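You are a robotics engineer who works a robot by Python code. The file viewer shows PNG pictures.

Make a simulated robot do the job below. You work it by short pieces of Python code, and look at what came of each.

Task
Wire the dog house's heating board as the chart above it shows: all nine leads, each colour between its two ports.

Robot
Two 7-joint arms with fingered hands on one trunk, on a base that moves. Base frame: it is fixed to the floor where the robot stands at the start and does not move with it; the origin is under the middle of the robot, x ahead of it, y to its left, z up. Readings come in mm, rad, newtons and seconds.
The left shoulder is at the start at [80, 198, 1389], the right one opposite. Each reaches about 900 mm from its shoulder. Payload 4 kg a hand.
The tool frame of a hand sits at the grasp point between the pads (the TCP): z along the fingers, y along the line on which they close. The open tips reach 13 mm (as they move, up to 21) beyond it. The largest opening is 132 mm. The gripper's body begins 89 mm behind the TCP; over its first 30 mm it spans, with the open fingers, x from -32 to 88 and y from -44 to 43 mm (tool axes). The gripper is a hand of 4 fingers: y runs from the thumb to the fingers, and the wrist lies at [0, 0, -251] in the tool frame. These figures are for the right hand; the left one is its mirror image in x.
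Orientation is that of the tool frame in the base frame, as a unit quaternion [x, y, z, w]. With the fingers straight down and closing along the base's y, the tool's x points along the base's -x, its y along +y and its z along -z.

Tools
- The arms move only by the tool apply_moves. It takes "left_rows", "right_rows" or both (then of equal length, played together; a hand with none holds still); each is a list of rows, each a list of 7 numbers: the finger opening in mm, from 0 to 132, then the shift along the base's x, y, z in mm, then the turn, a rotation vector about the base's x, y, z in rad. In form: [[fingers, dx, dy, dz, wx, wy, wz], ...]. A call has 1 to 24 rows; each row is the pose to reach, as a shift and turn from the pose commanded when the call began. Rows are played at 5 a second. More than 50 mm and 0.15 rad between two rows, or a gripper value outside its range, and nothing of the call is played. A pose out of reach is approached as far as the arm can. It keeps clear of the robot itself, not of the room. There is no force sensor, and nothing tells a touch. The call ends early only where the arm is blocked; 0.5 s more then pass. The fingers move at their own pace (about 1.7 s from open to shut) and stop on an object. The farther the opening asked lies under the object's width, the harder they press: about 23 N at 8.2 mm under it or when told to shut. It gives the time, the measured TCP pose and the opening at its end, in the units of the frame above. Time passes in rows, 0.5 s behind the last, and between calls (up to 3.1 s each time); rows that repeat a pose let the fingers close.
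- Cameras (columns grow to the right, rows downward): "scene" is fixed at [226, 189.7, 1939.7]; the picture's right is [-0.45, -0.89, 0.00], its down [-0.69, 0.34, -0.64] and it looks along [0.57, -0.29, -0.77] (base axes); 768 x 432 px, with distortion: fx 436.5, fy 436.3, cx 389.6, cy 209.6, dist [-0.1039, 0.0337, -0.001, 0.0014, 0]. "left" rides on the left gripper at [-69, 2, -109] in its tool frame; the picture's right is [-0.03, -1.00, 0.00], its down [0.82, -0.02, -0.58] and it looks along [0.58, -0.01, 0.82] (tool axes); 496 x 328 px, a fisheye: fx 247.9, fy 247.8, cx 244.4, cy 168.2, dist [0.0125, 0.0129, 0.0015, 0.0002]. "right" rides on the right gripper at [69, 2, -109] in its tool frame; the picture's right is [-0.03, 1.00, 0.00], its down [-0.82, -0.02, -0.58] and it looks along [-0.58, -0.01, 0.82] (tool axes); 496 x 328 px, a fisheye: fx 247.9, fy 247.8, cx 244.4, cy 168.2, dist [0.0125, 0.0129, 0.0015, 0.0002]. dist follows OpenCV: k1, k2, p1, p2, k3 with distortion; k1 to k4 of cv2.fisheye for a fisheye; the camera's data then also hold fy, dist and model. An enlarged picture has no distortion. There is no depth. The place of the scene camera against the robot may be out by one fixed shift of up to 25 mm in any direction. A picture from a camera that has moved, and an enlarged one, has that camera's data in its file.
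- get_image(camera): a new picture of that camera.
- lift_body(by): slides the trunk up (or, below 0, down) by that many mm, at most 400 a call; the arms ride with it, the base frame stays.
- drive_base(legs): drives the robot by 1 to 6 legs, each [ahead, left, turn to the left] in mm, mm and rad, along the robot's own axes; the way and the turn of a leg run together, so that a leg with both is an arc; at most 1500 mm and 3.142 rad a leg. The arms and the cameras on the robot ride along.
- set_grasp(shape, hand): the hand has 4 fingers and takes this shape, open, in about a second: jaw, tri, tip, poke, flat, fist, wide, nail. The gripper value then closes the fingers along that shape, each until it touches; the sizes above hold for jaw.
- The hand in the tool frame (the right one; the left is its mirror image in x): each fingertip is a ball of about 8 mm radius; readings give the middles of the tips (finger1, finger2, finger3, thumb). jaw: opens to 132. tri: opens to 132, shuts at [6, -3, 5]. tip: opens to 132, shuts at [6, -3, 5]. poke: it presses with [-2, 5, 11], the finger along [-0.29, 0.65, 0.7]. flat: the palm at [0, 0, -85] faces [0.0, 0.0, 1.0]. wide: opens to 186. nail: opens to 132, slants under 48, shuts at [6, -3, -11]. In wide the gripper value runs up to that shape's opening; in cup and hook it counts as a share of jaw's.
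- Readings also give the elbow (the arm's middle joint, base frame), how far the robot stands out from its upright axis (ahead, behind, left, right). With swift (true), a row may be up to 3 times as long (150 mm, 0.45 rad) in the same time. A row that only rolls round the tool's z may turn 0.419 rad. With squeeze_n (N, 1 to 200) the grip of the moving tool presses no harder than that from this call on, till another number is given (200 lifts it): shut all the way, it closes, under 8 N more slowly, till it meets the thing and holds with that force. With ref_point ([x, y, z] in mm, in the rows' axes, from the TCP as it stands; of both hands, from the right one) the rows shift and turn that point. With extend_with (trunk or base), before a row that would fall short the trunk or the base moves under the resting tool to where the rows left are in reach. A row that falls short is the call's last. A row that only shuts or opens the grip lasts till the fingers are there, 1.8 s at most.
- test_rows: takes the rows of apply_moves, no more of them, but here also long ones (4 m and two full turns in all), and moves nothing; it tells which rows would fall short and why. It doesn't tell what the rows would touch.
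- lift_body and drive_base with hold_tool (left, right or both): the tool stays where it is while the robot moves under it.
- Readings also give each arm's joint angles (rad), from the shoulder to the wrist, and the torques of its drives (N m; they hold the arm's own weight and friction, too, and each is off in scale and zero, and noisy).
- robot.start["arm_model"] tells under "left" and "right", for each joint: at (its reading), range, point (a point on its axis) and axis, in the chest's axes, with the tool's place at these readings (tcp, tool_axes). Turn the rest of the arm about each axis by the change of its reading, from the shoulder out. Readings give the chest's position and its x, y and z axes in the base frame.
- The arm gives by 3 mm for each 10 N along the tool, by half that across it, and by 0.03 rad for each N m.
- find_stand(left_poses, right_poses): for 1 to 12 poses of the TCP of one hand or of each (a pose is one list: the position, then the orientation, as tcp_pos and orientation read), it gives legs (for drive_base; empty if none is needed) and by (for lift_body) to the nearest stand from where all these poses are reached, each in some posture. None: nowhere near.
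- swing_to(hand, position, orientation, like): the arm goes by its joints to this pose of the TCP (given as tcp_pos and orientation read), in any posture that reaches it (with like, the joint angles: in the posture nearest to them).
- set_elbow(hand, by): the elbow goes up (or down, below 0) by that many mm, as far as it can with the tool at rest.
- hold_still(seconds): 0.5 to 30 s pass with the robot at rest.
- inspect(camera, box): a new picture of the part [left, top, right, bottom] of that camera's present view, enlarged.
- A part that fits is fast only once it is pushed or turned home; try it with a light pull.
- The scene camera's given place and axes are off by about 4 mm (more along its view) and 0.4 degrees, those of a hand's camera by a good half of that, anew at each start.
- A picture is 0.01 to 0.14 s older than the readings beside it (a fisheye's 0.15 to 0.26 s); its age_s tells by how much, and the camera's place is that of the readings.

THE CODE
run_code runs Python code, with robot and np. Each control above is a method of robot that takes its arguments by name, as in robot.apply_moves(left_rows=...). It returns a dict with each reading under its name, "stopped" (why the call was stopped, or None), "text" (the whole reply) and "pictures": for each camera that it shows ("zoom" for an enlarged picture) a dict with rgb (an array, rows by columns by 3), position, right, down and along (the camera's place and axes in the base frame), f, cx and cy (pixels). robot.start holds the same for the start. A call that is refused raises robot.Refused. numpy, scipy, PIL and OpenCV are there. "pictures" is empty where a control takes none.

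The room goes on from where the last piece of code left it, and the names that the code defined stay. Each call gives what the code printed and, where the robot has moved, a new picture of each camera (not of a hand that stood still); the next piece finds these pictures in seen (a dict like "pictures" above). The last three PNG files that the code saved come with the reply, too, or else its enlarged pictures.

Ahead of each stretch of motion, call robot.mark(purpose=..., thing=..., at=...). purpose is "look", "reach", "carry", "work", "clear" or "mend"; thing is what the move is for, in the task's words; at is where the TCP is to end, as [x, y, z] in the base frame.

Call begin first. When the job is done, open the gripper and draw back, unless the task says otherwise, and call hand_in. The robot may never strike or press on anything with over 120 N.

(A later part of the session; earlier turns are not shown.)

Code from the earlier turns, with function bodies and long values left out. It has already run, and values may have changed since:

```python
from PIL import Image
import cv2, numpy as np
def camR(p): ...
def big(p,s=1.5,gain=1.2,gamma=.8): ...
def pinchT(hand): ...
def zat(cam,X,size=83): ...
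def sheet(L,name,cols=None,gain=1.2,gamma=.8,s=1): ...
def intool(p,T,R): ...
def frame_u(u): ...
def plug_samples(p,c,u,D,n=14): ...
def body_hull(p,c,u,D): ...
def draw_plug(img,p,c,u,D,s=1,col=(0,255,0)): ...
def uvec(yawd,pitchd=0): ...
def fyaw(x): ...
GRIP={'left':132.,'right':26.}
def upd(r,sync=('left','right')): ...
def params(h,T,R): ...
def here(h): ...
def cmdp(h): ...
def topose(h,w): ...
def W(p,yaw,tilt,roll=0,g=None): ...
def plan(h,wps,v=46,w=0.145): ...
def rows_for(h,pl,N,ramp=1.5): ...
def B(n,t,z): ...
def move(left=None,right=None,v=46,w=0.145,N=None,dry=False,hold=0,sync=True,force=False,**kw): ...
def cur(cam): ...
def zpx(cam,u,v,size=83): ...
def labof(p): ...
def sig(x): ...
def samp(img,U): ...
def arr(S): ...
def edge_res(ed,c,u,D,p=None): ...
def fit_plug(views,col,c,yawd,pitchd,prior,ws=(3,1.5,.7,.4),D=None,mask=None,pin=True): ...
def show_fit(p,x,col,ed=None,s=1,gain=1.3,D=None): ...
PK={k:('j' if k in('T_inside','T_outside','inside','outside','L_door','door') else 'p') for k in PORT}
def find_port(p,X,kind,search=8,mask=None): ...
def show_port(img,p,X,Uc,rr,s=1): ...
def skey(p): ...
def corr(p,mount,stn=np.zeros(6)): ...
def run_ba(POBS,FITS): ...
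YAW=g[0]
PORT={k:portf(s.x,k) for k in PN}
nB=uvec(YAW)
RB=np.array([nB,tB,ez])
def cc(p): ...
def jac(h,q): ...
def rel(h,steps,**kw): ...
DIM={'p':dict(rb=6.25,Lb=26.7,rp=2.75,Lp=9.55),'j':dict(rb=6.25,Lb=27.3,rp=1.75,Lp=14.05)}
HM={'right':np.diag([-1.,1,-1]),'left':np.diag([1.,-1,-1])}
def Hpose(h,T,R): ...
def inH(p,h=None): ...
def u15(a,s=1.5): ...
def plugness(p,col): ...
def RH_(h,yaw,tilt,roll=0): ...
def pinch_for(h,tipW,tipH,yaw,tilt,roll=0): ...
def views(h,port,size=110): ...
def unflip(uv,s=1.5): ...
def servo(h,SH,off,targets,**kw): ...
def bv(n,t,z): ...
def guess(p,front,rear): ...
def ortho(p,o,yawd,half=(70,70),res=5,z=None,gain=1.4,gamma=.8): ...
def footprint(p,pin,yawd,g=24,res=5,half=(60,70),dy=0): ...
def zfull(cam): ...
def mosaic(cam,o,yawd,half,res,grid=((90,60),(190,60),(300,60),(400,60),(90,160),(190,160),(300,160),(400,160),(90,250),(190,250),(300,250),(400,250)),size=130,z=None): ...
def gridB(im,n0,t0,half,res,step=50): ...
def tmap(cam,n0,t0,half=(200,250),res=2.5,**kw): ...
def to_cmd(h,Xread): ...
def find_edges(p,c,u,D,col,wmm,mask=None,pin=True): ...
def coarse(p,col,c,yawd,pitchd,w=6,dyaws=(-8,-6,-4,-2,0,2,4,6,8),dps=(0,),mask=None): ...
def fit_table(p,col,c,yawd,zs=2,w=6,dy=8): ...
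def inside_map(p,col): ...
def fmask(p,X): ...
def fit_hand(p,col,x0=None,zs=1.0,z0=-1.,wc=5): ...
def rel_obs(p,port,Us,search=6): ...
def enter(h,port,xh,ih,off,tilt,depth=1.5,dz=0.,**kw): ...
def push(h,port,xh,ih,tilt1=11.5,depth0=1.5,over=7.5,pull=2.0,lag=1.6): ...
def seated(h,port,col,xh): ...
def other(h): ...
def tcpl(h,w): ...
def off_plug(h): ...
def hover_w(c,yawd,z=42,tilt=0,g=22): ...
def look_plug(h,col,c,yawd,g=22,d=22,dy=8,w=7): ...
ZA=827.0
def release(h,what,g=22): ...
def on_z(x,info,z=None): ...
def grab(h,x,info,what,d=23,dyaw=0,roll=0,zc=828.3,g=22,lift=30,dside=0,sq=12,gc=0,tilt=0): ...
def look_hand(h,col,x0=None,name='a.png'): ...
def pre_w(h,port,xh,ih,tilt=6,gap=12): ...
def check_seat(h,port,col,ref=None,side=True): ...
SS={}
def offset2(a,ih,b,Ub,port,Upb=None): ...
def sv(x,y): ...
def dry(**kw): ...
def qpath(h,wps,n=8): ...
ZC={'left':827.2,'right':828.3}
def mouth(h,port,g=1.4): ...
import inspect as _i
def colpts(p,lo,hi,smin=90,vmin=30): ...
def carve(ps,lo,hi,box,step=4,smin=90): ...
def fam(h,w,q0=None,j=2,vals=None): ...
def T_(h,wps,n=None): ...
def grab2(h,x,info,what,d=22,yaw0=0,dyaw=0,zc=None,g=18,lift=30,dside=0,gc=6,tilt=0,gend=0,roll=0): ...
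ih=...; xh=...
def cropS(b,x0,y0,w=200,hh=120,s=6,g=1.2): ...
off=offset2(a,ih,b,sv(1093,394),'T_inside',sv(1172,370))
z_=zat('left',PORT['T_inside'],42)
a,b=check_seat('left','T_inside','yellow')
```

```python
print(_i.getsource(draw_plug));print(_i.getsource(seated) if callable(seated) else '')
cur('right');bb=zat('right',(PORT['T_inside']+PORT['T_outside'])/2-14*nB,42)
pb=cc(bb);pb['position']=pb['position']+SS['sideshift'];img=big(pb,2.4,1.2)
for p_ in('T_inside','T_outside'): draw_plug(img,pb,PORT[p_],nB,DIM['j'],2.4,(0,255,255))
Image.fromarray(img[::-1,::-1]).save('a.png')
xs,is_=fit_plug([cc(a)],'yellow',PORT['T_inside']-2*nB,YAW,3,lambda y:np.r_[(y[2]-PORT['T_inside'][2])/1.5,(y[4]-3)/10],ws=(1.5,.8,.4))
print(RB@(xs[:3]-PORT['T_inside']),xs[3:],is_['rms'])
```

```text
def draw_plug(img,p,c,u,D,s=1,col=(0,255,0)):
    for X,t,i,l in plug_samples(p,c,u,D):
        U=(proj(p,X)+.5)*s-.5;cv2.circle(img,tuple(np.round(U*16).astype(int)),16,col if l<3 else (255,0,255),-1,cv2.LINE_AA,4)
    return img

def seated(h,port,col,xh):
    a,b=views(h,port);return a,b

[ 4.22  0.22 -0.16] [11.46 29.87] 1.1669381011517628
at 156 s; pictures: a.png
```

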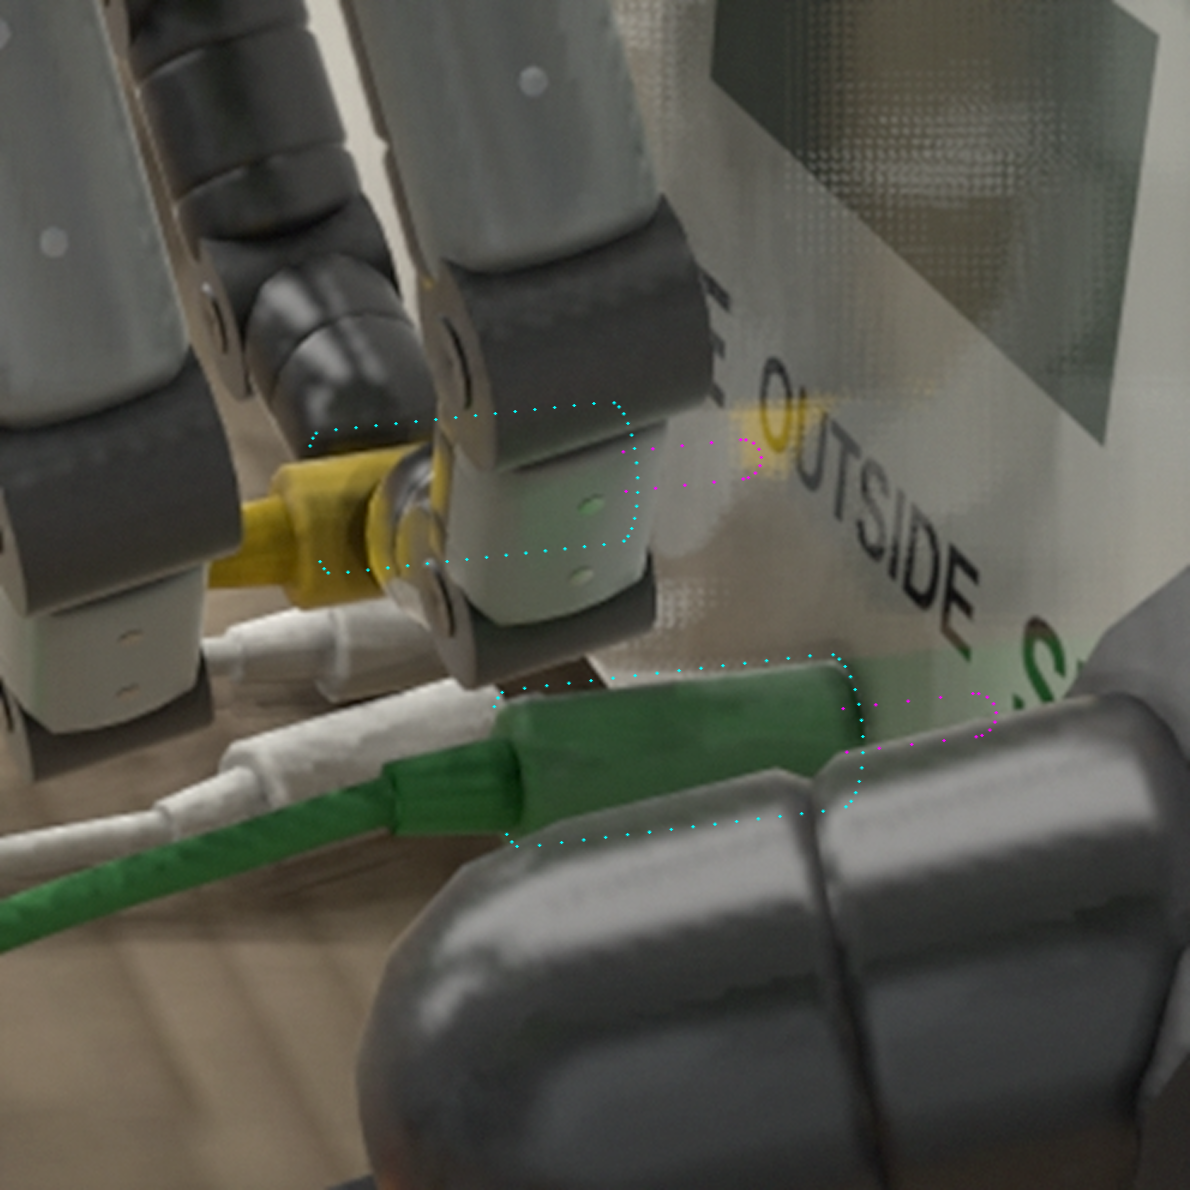

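```python
x2,i2=fit_hand(a,'yellow',np.array([19,-1.5,-3,-1,-6.]),z0=-2.)
h='left';g=GRIP[h]
r=rel(h,[(g,bv(1.5,0.3,2.3)),(g,bv(4,0.3,2.6)),(g,bv(7,0.3,2.6)),(g,bv(9.5,0.3,2.6)),(g,bv(9.5,0.3,2.6))])
def side2(h,port,ref,size=42,s=2.0,shift=None):
    o='left' if h=='right' else 'right';cur(o);bb=zat(o,(PORT[port]+PORT[ref or port])/2-14*nB,size)
    pb=cc(bb);pb['position']=pb['position']+(SS['sideshift'] if shift is None else shift);img=big(pb,s,1.2)
    for p_ in {port,ref or port}: draw_plug(img,pb,PORT[p_],nB,DIM[PK[p_]],s,(0,255,255))
    return img[::-1,::-1]
cur(h);a=zat(h,here(h)[:3]+RH_(h,*here(h)[3:])@[16,0,0],110)
sheet([big(a,1.6,1.4),side2(h,'T_inside','T_outside')],'a.png')
```

```text
yellow in hand [ 16.66  -1.77  -6.    -1.03 -10.96] sd [0.62 0.09 0.55 0.25 0.92] rms 0.70 n 24 b [ 0.   -1.47 -2.77] S [28.73 -1.98 -8.33]
left at [1012.83  -43.71  869.5   370.98   10.87    0.34] err [-4.9  -2.47 -1.71 -0.08 -0.63  0.34] grip 0.5 tq [1.3, 19.11, 14.8, 8.24, -1.09, -2.2, 0.05]
at 157 s; pictures: scene, left, a.png
```

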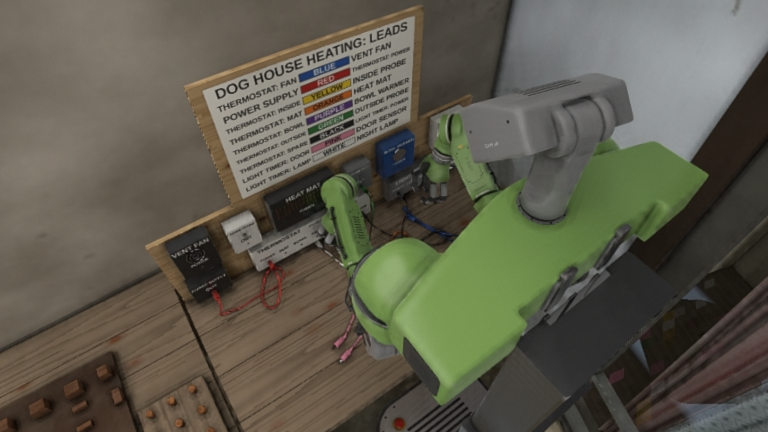

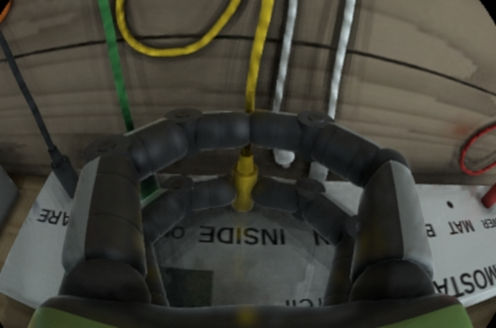

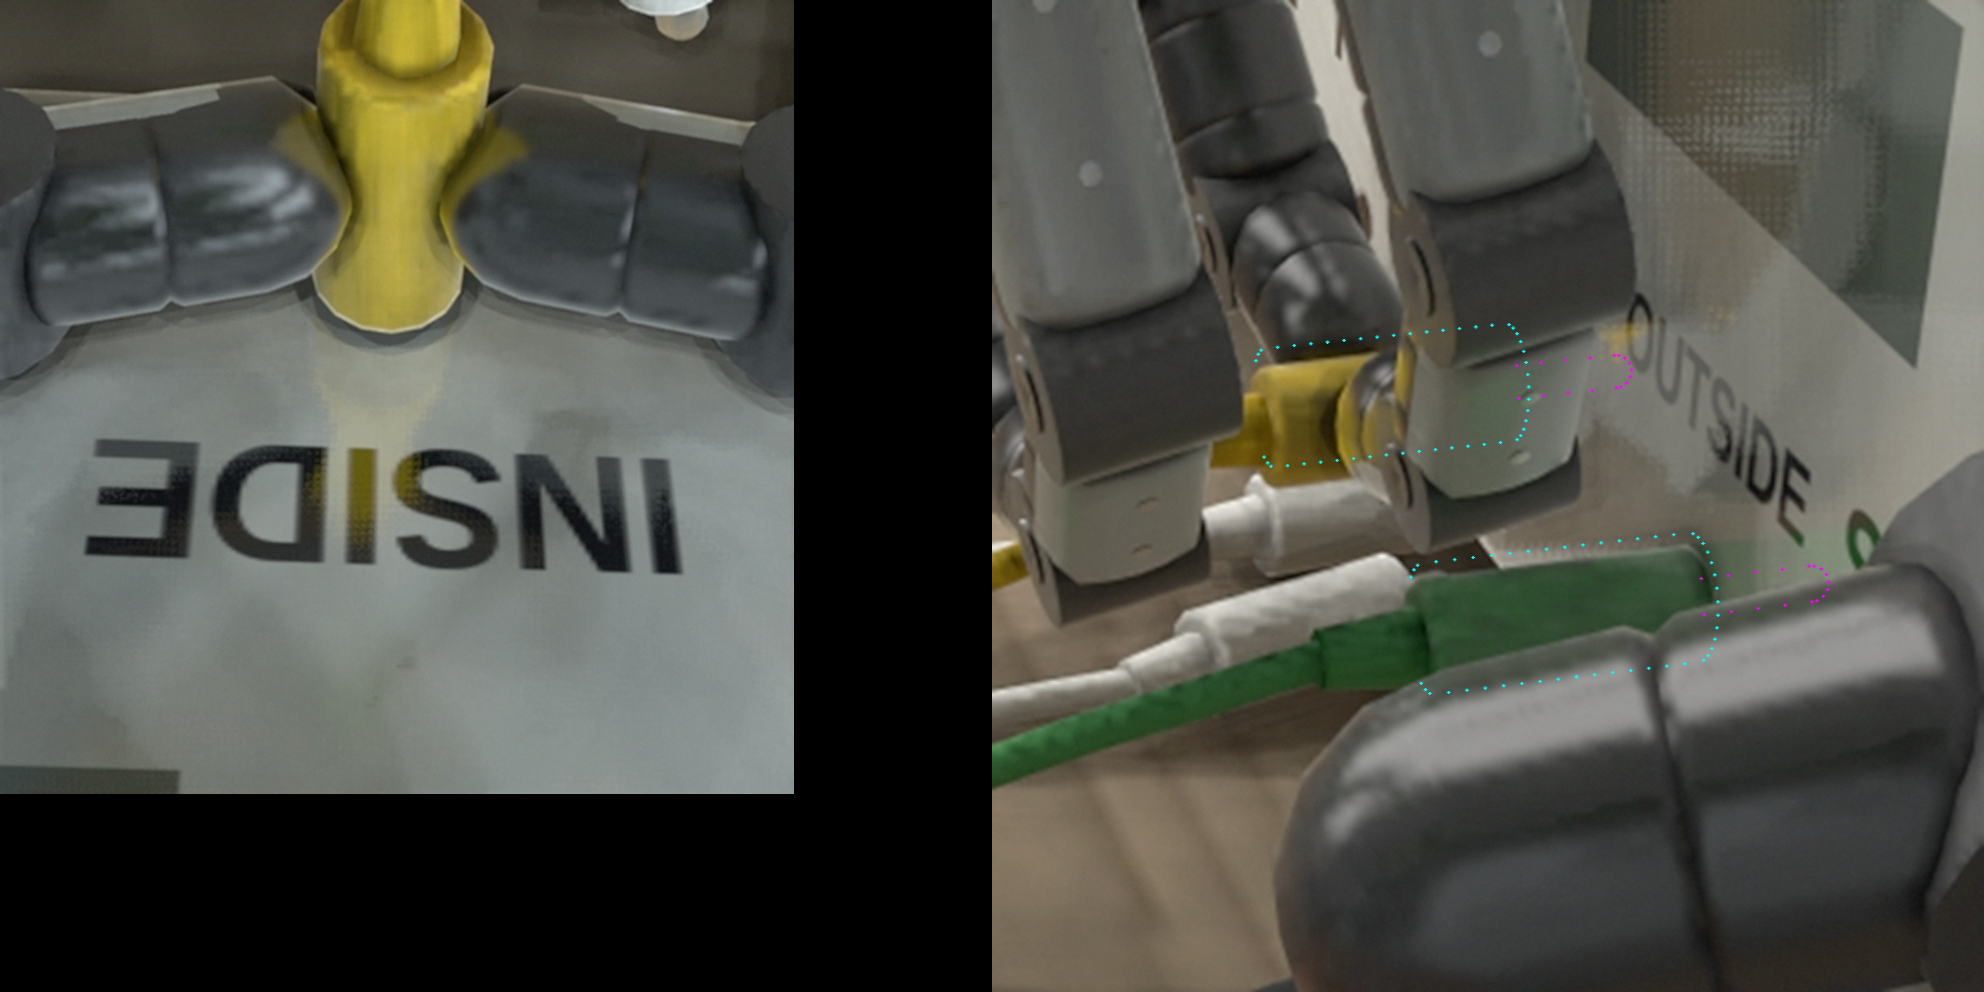

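```python
h='left';g=GRIP[h]
r=rel(h,[(g,bv(2.2,0.6,1.0)),(g,bv(2.2,0.6,1.0)),(g,bv(-3,0.6,0.2)),(g,bv(-8.5,0.6,-.5))])
cur(h);a=zat(h,here(h)[:3]+RH_(h,*here(h)[3:])@[16,0,0],110)
sheet([big(a,1.6,1.4),side2(h,'T_inside','T_outside')],'a.png')
```

```text
left at [1010.66  -41.79  870.69  370.63   11.2     0.23] err [ 1.42  0.18 -0.02 -0.43 -0.3   0.23] grip 0.0 tq [-0.92, 12.26, 10.45, 5.37, -0.22, 0.77, 0.04]
at 158 s; pictures: scene, a.png
```

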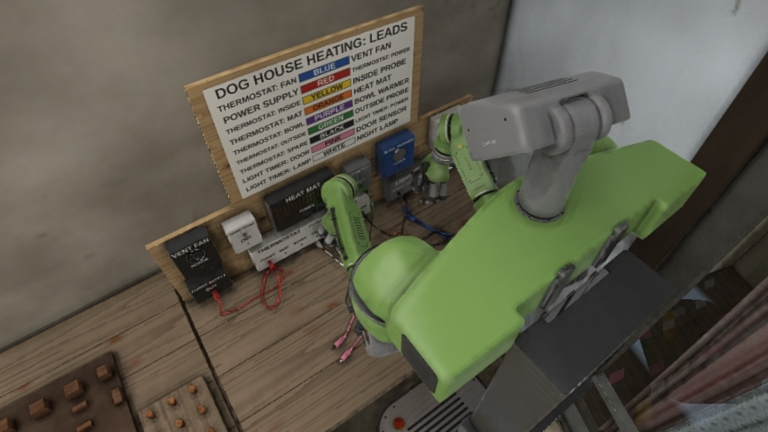

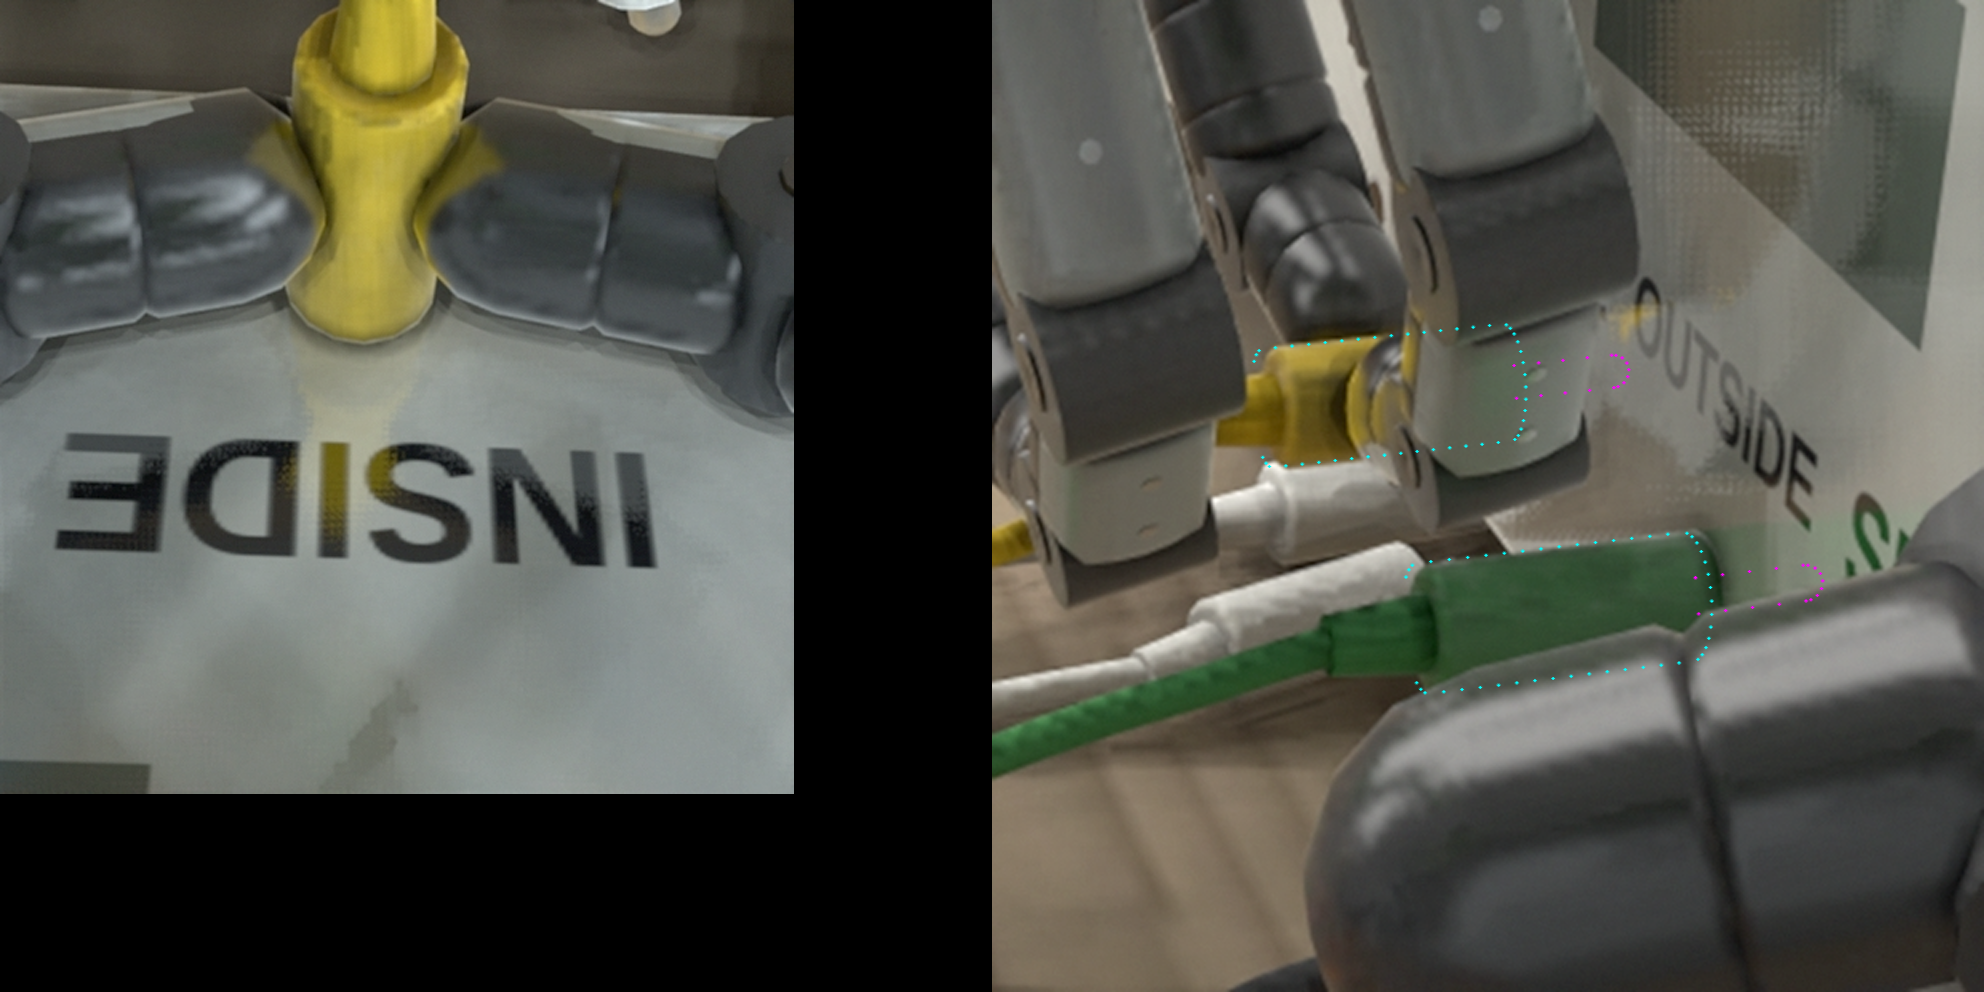

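```python
cur('scene');zp=cc(zpx('scene',345,345,72))
im,px=ortho(zp,B(690,-30,0),YAW,(90,110),5,z=ZA);Image.fromarray(gridB(im,690,-30,(90,110),5)).save('a.png')
c0=cmdp('left')
wl=[W(c0[:3]+bv(-7,0,22),c0[3],c0[4]),W(B(925,-160,925),360,8),W(B(870,0,975),330,10),W(B(820,200,1005),300,15),W(B(780,380,1020),291,15)]
print(T_('left',wl))
wr=[W(B(800,-400,950),95,8),W(B(735,-250,905),105,0),W(B(715,-120,880),110,0),W(B(700,-45,868),113,0)]
print(T_('right',wr));qpath('right',wr)
```

```text
every row is in reach
right hand would fall short: row 9, 10, 11, 12 (row 9: the arm would meet the other arm; short by 49.0 mm and 0.035 rad; no clear posture reaches the last pose from here; it does with the base -71.0 mm ahead and -71.0 to the left and the trunk moved by -150.0;
[ 839. -427.  956.] [91. 12.] [ 0.12 -0.55  1.44  1.08  2.33  2.57 -0.95] 0 j3 [ 386. -437. 1179.] elbow [ 538. -456. 1101.]
[ 790. -390.  947.] [96.  7.] [-0.05 -0.77  1.48  1.26  2.23  2.57 -0.9 ] 0 j3 [ 357. -453. 1201.] elbow [ 493. -447. 1097.]
[ 761. -337.  931.] [100.   3.] [-0.28 -0.81  1.41  1.35  2.18  2.53 -0.74] 0 j3 [ 356. -481. 1206.] elbow [ 476. -447. 1088.]
[ 743. -281.  913.] [103.   0.] [-0.51 -0.73  1.33  1.34  2.16  2.5  -0.57] 0 j3 [ 374. -502. 1198.] elbow [ 483. -443. 1078.]
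[ 729. -223.  899.] [106.   0.] [-0.68 -0.61  1.24  1.29  2.18  2.47 -0.42] 0 j3 [ 398. -508. 1184.] elbow [ 498. -428. 1070.]
[ 721. -163.  888.] [108.   0.] [-0.82 -0.43  1.14  1.19  2.21  2.43 -0.28] 0 j3 [ 425. -499. 1170.] elbow [ 518. -400. 1065.]
[ 712. -104.  877.] [111.   0.] [-0.94 -0.24  1.02  1.08  2.25  2.37 -0.16] 0 j3 [ 449. -480. 1159.] elbow [ 535. -364. 1065.]
[700. -45. 868.] [113.   0.] [-1.04 -0.03  0.88  0.96  2.31  2.28 -0.04] 0 j3 [ 470. -452. 1154.] elbow [ 547. -324. 1070.]
at 158 s; pictures: scene, a.png
```

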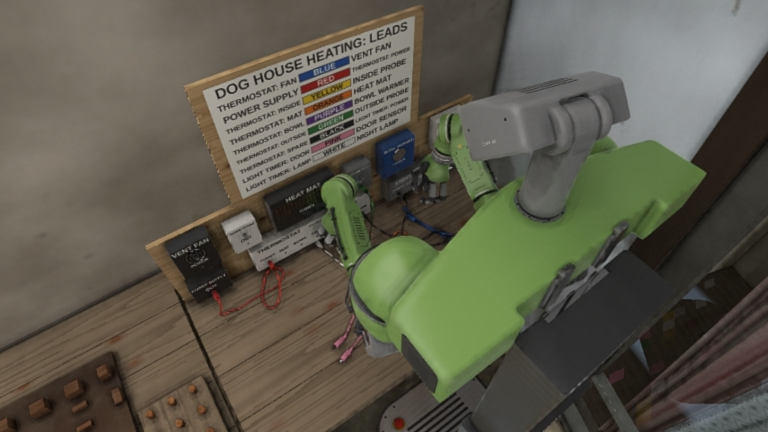

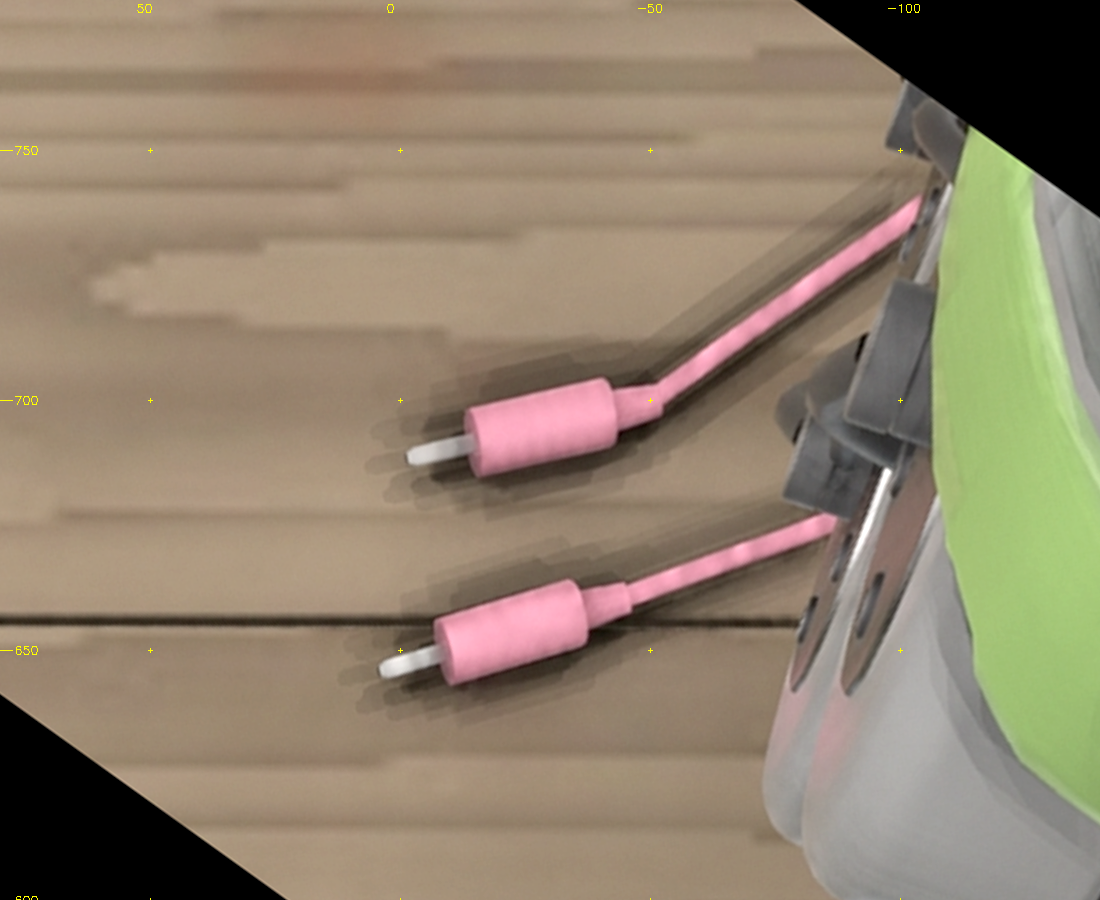

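```python
release('left','yellow plug')
c0=cmdp('left')
wl=[W(c0[:3]+bv(-7,0,22),c0[3],c0[4]),W(B(925,-160,925),360,8),W(B(870,0,975),330,10),W(B(820,200,1005),300,15),W(B(780,380,1020),291,15)]
cP=B(692,-14,ZA);hw=hover_w(cP,112,z=42)
wr=[W(B(810,-410,940),95,8),W(B(745,-270,895),105,0),W(B(720,-130,876),110,0),hw]
robot.mark(purpose='reach',thing='pink plug',at=tcpl('right',np.r_[cP-22*uvec(112),112,0,0]))
r=move(left=wl,right=wr,sync=False)
x,info=look_plug('right','pink',cP,112)
```

```text
left at [1011.85  -41.85  870.39  370.87   11.21    0.32] err [ 0.63 -0.19 -0.32 -0.19 -0.29  0.32] grip 22.1 tq [-0.87, 13.45, 11.09, 5.9, -0.21, 0.08, 0.06]
left n 17 at [ 710.59  496.36 1019.02  291.06   15.14    0.08] err [-0.39 -0.94 -0.98  0.06  0.14  0.08] grip 22.2
right n 17 at [694.66  66.6  870.7  111.6   -0.32   0.06] err [-2.25  0.03  0.51 -0.4  -0.32  0.06] grip 22.8
pink fit [687.31  91.51 829.06 111.77  -2.13] rms 0.44 n 59 score 0.45 sd [0.13 0.34 0.41]
at 164 s; pictures: scene, right, left, a.png
```

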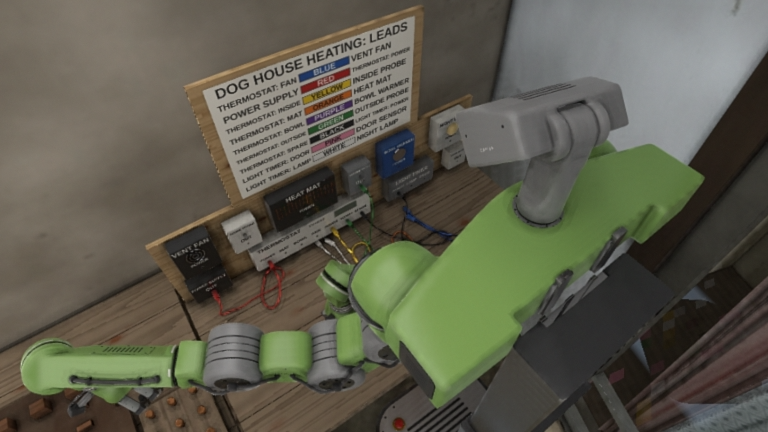

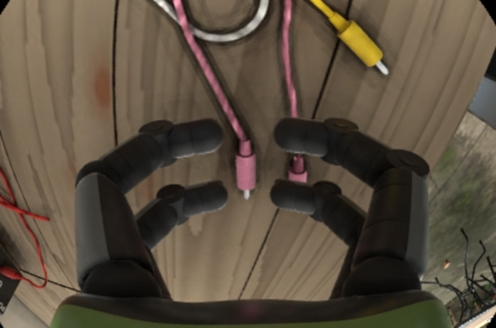

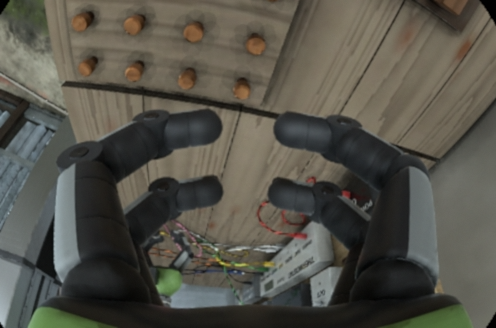

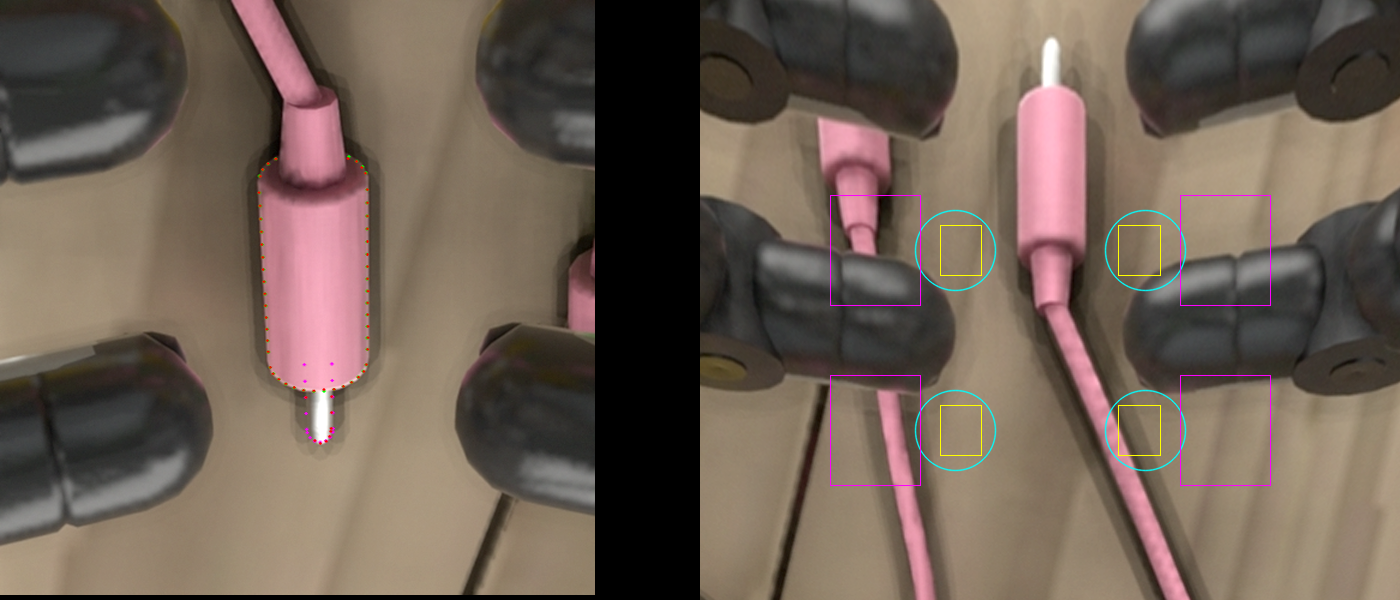

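```python
cur('left');sheet([big(zat('left',B(790,-190,830),62),2,1.4)[::-1,::-1],big(zpx('right',230,40,150),2,1.2)],'a.png')
```

```text
at 164 s; pictures: a.png
```

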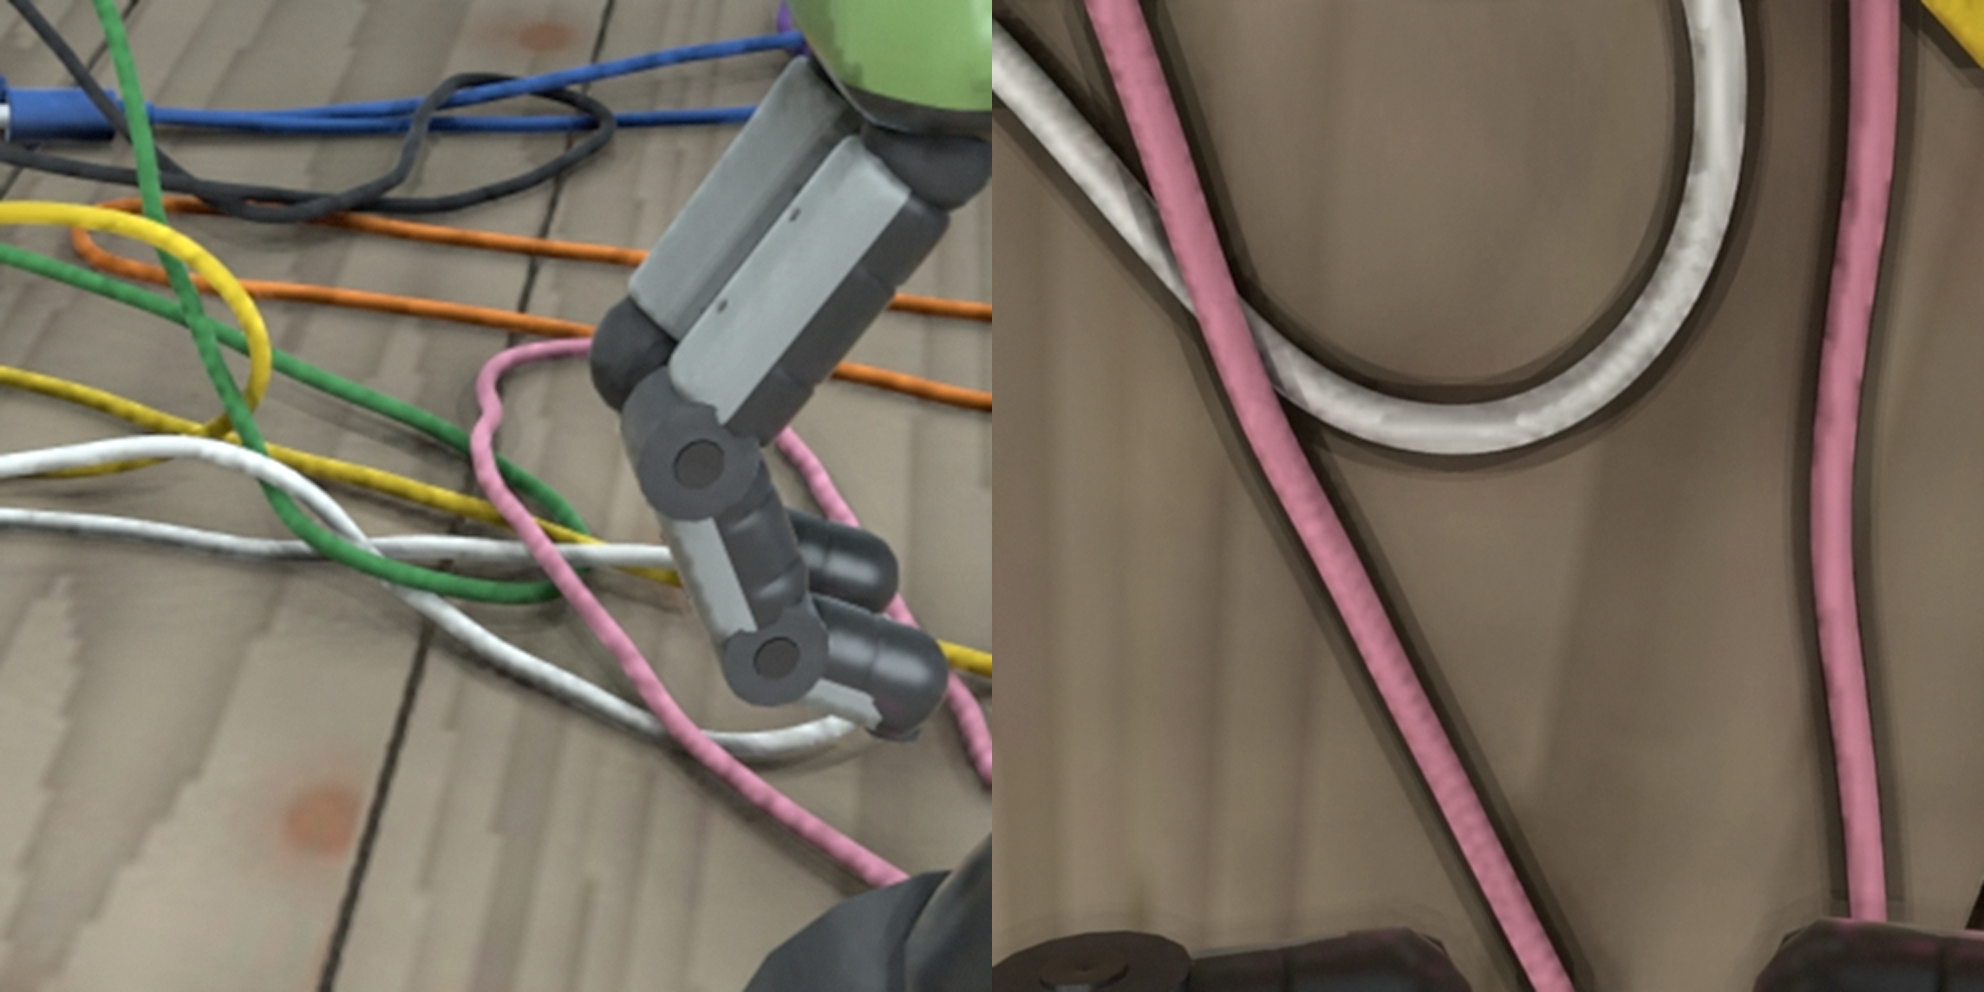

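```python
r=grab2('right',x,info,'pink plug',d=23,yaw0=8,g=22,gc=0,tilt=0,lift=30)
xh,ih,im=look_hand('right','pink')
sheet([im,big(zpx('right',250,130,260),1.3,1.4)],'a.png')
```

```text
right at [695.69  70.66 857.75 112.17  -0.48   0.09] err [-1.81 -1.   -0.55  0.01 -0.48  0.09] grip 0.2 tq [0.56, 14.97, 14.73, 7.6, 0.01, -0.11, 0.04]
pink in hand [24.46  5.78 -1.5   0.65 -1.19] sd [ 1.38  4.51  6.33  9.82 14.59] rms 0.19 n 3 b [ 0.   5.5 -1. ] S [36.75  5.92 -1.76]
at 167 s; pictures: scene, right, a.png
```

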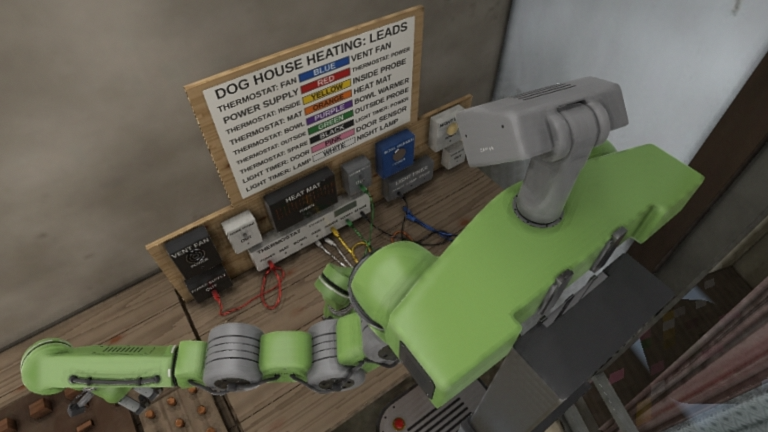

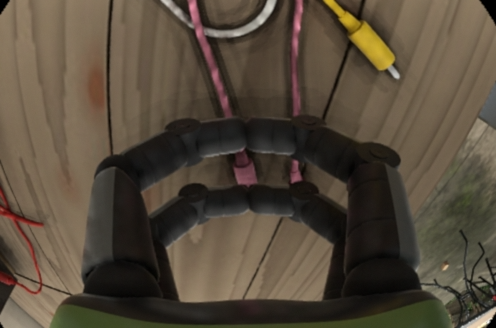

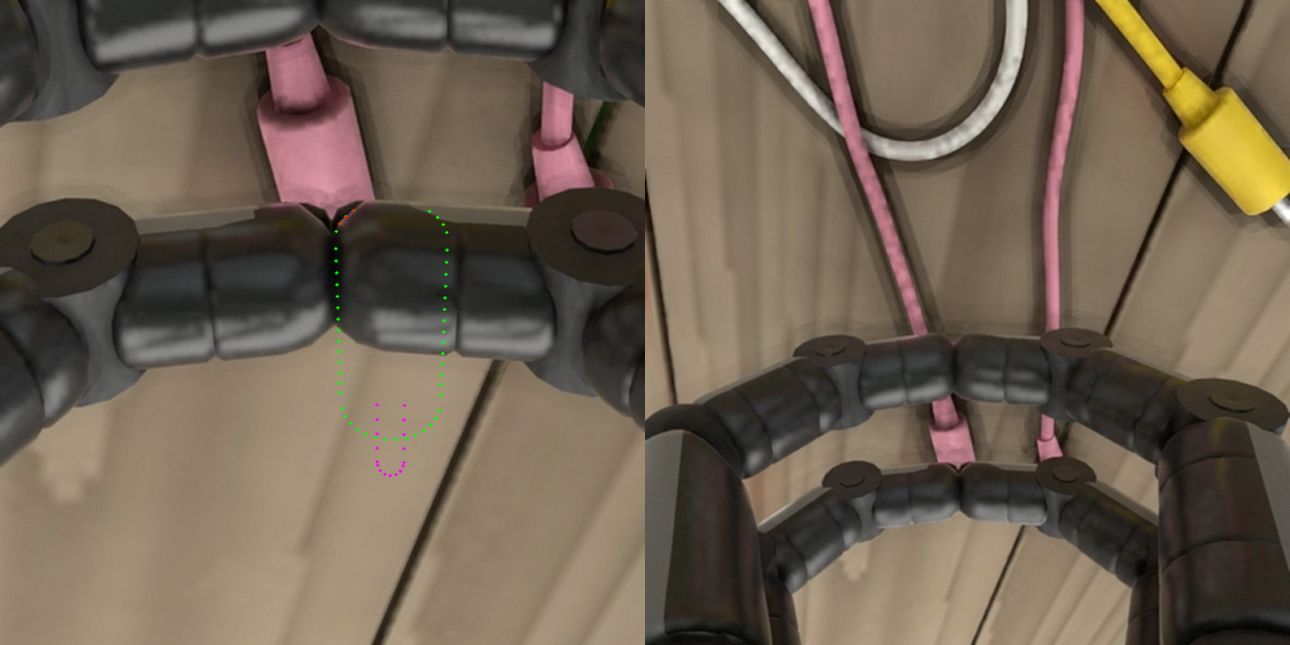

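```python
print(r['text'])
q=cc(zat('right',x[:3]-15*uvec(112),90))
img=big(q,1.6,1.3);draw_plug(img,q,on_z(x,info),uvec(x[3]),DIM['j'],1.6,(0,255,255))
zl=cc(zat('left',x[:3]-15*uvec(112)+[0,0,12],30)) if cur('left') is not None else None
il=big(zl,2,1.4);draw_plug(il,zl,on_z(x,info),uvec(x[3]),DIM['j'],2,(0,255,255))
sheet([img,il[::-1,::-1]],'a.png');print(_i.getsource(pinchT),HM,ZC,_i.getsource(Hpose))
```

```text
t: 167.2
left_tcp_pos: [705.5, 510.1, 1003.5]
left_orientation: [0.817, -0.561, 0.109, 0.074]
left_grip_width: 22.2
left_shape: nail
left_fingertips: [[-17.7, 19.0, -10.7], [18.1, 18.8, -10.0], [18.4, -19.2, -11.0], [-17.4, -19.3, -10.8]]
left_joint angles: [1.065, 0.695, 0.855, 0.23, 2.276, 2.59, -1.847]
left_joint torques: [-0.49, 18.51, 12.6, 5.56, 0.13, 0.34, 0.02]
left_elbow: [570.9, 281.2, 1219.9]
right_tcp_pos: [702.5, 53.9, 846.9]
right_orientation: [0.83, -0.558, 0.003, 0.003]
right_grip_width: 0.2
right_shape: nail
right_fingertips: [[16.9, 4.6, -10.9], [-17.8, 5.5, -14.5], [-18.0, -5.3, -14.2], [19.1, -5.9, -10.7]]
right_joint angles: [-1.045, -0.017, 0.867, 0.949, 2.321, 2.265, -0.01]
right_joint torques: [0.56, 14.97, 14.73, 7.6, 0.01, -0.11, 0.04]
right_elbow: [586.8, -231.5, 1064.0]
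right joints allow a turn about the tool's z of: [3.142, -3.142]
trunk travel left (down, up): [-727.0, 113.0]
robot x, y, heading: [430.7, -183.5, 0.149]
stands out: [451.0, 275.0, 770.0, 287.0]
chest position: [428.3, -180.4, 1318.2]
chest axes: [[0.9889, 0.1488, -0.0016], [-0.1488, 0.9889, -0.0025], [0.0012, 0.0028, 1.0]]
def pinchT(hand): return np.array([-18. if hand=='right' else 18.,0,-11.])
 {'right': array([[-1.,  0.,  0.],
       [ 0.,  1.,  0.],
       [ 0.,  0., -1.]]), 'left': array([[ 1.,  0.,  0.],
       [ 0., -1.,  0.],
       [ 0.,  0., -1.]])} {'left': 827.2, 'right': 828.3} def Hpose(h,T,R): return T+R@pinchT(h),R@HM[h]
at 167 s; pictures: a.png
```

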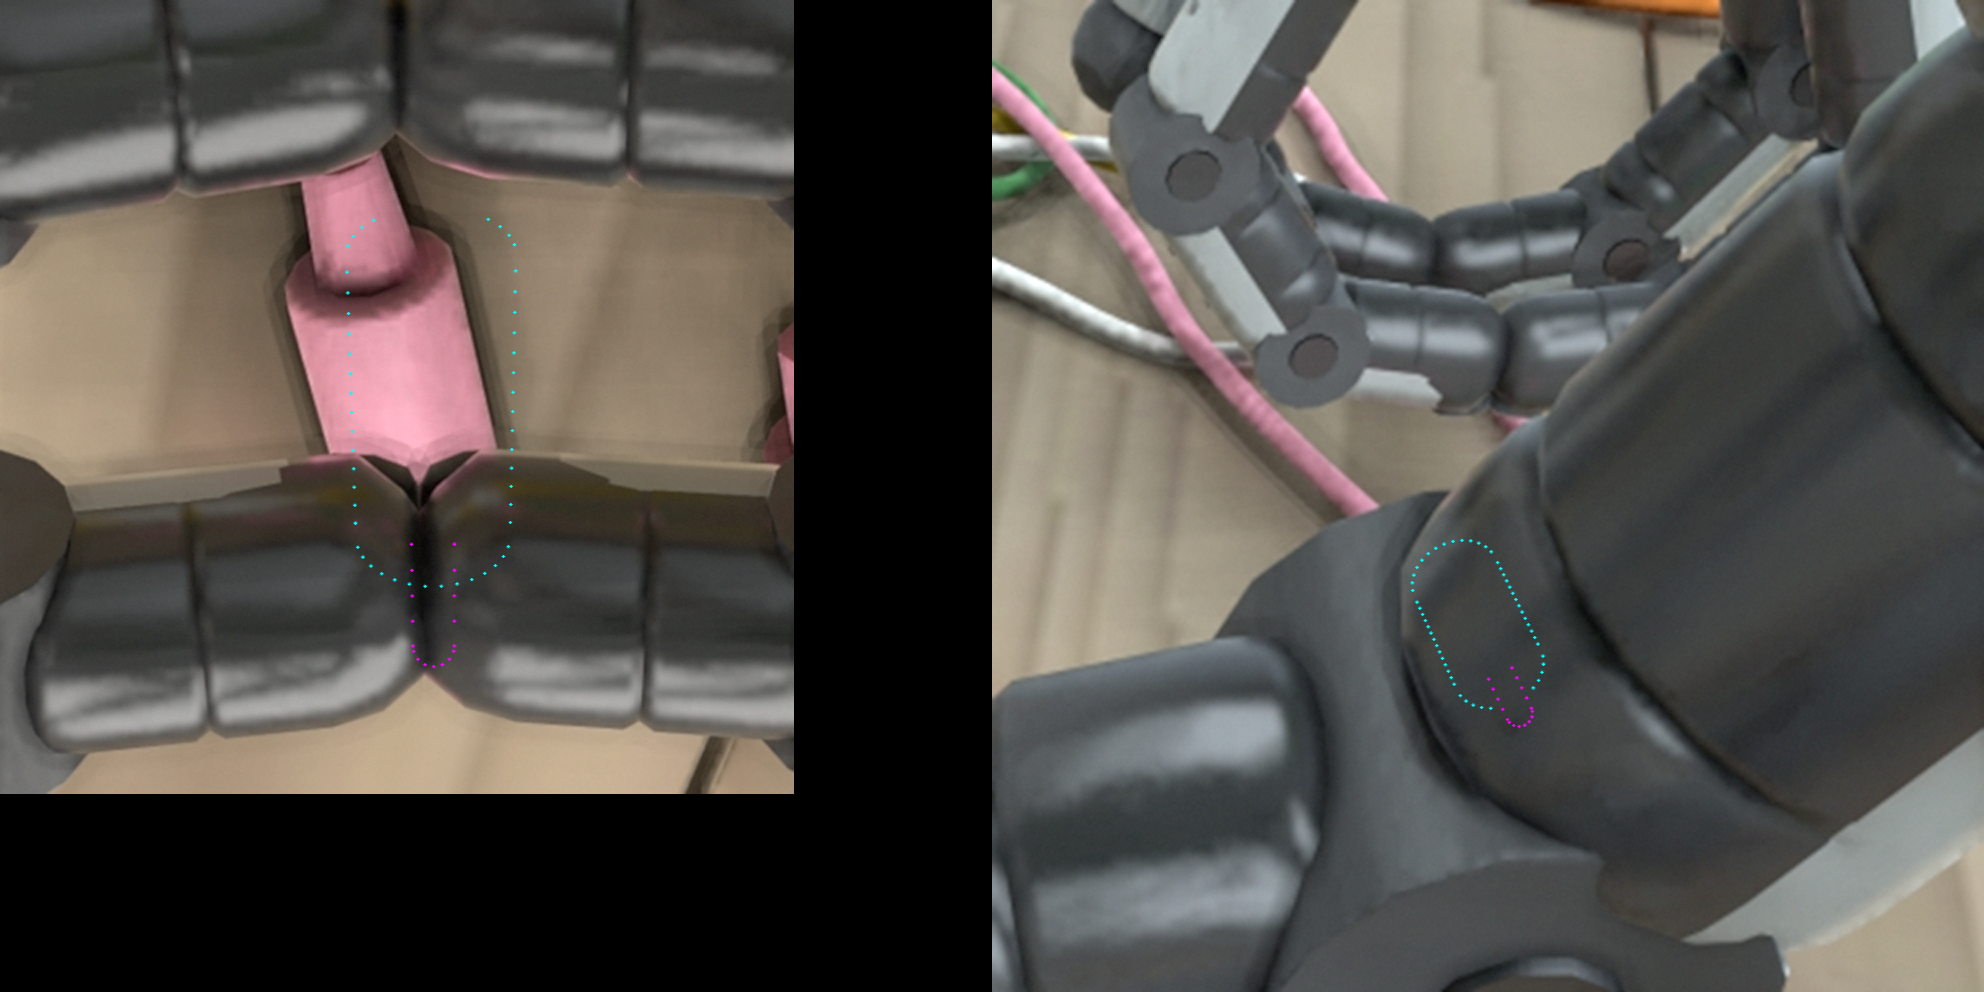

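```python
h='right'
robot.mark(purpose='mend',thing='pink plug',at=tcpl(h,np.r_[cmdp(h)[:2],ZC[h],122,0,0]))
r=rel(h,[(22,bv(0,0,0),[7,0,0]),(22,bv(0,0,0),[11,0,0])])
x,info=look_plug(h,'pink',on_z(x,info)+2*uvec(120),124,dy=10)
```

```text
right at [696.68  68.52 858.02 123.02  -0.58   0.34] err [-0.82 -3.15 -0.28 -0.14 -0.58  0.34] grip 18.8 tq [0.35, 13.93, 15.28, 8.13, -0.01, -0.09, 0.04]
pink fit [686.54  94.36 828.68 122.58  -1.73] rms 0.37 n 54 score 0.42 sd [0.22 0.35 0.43]
at 168 s; pictures: scene, right, a.png
```

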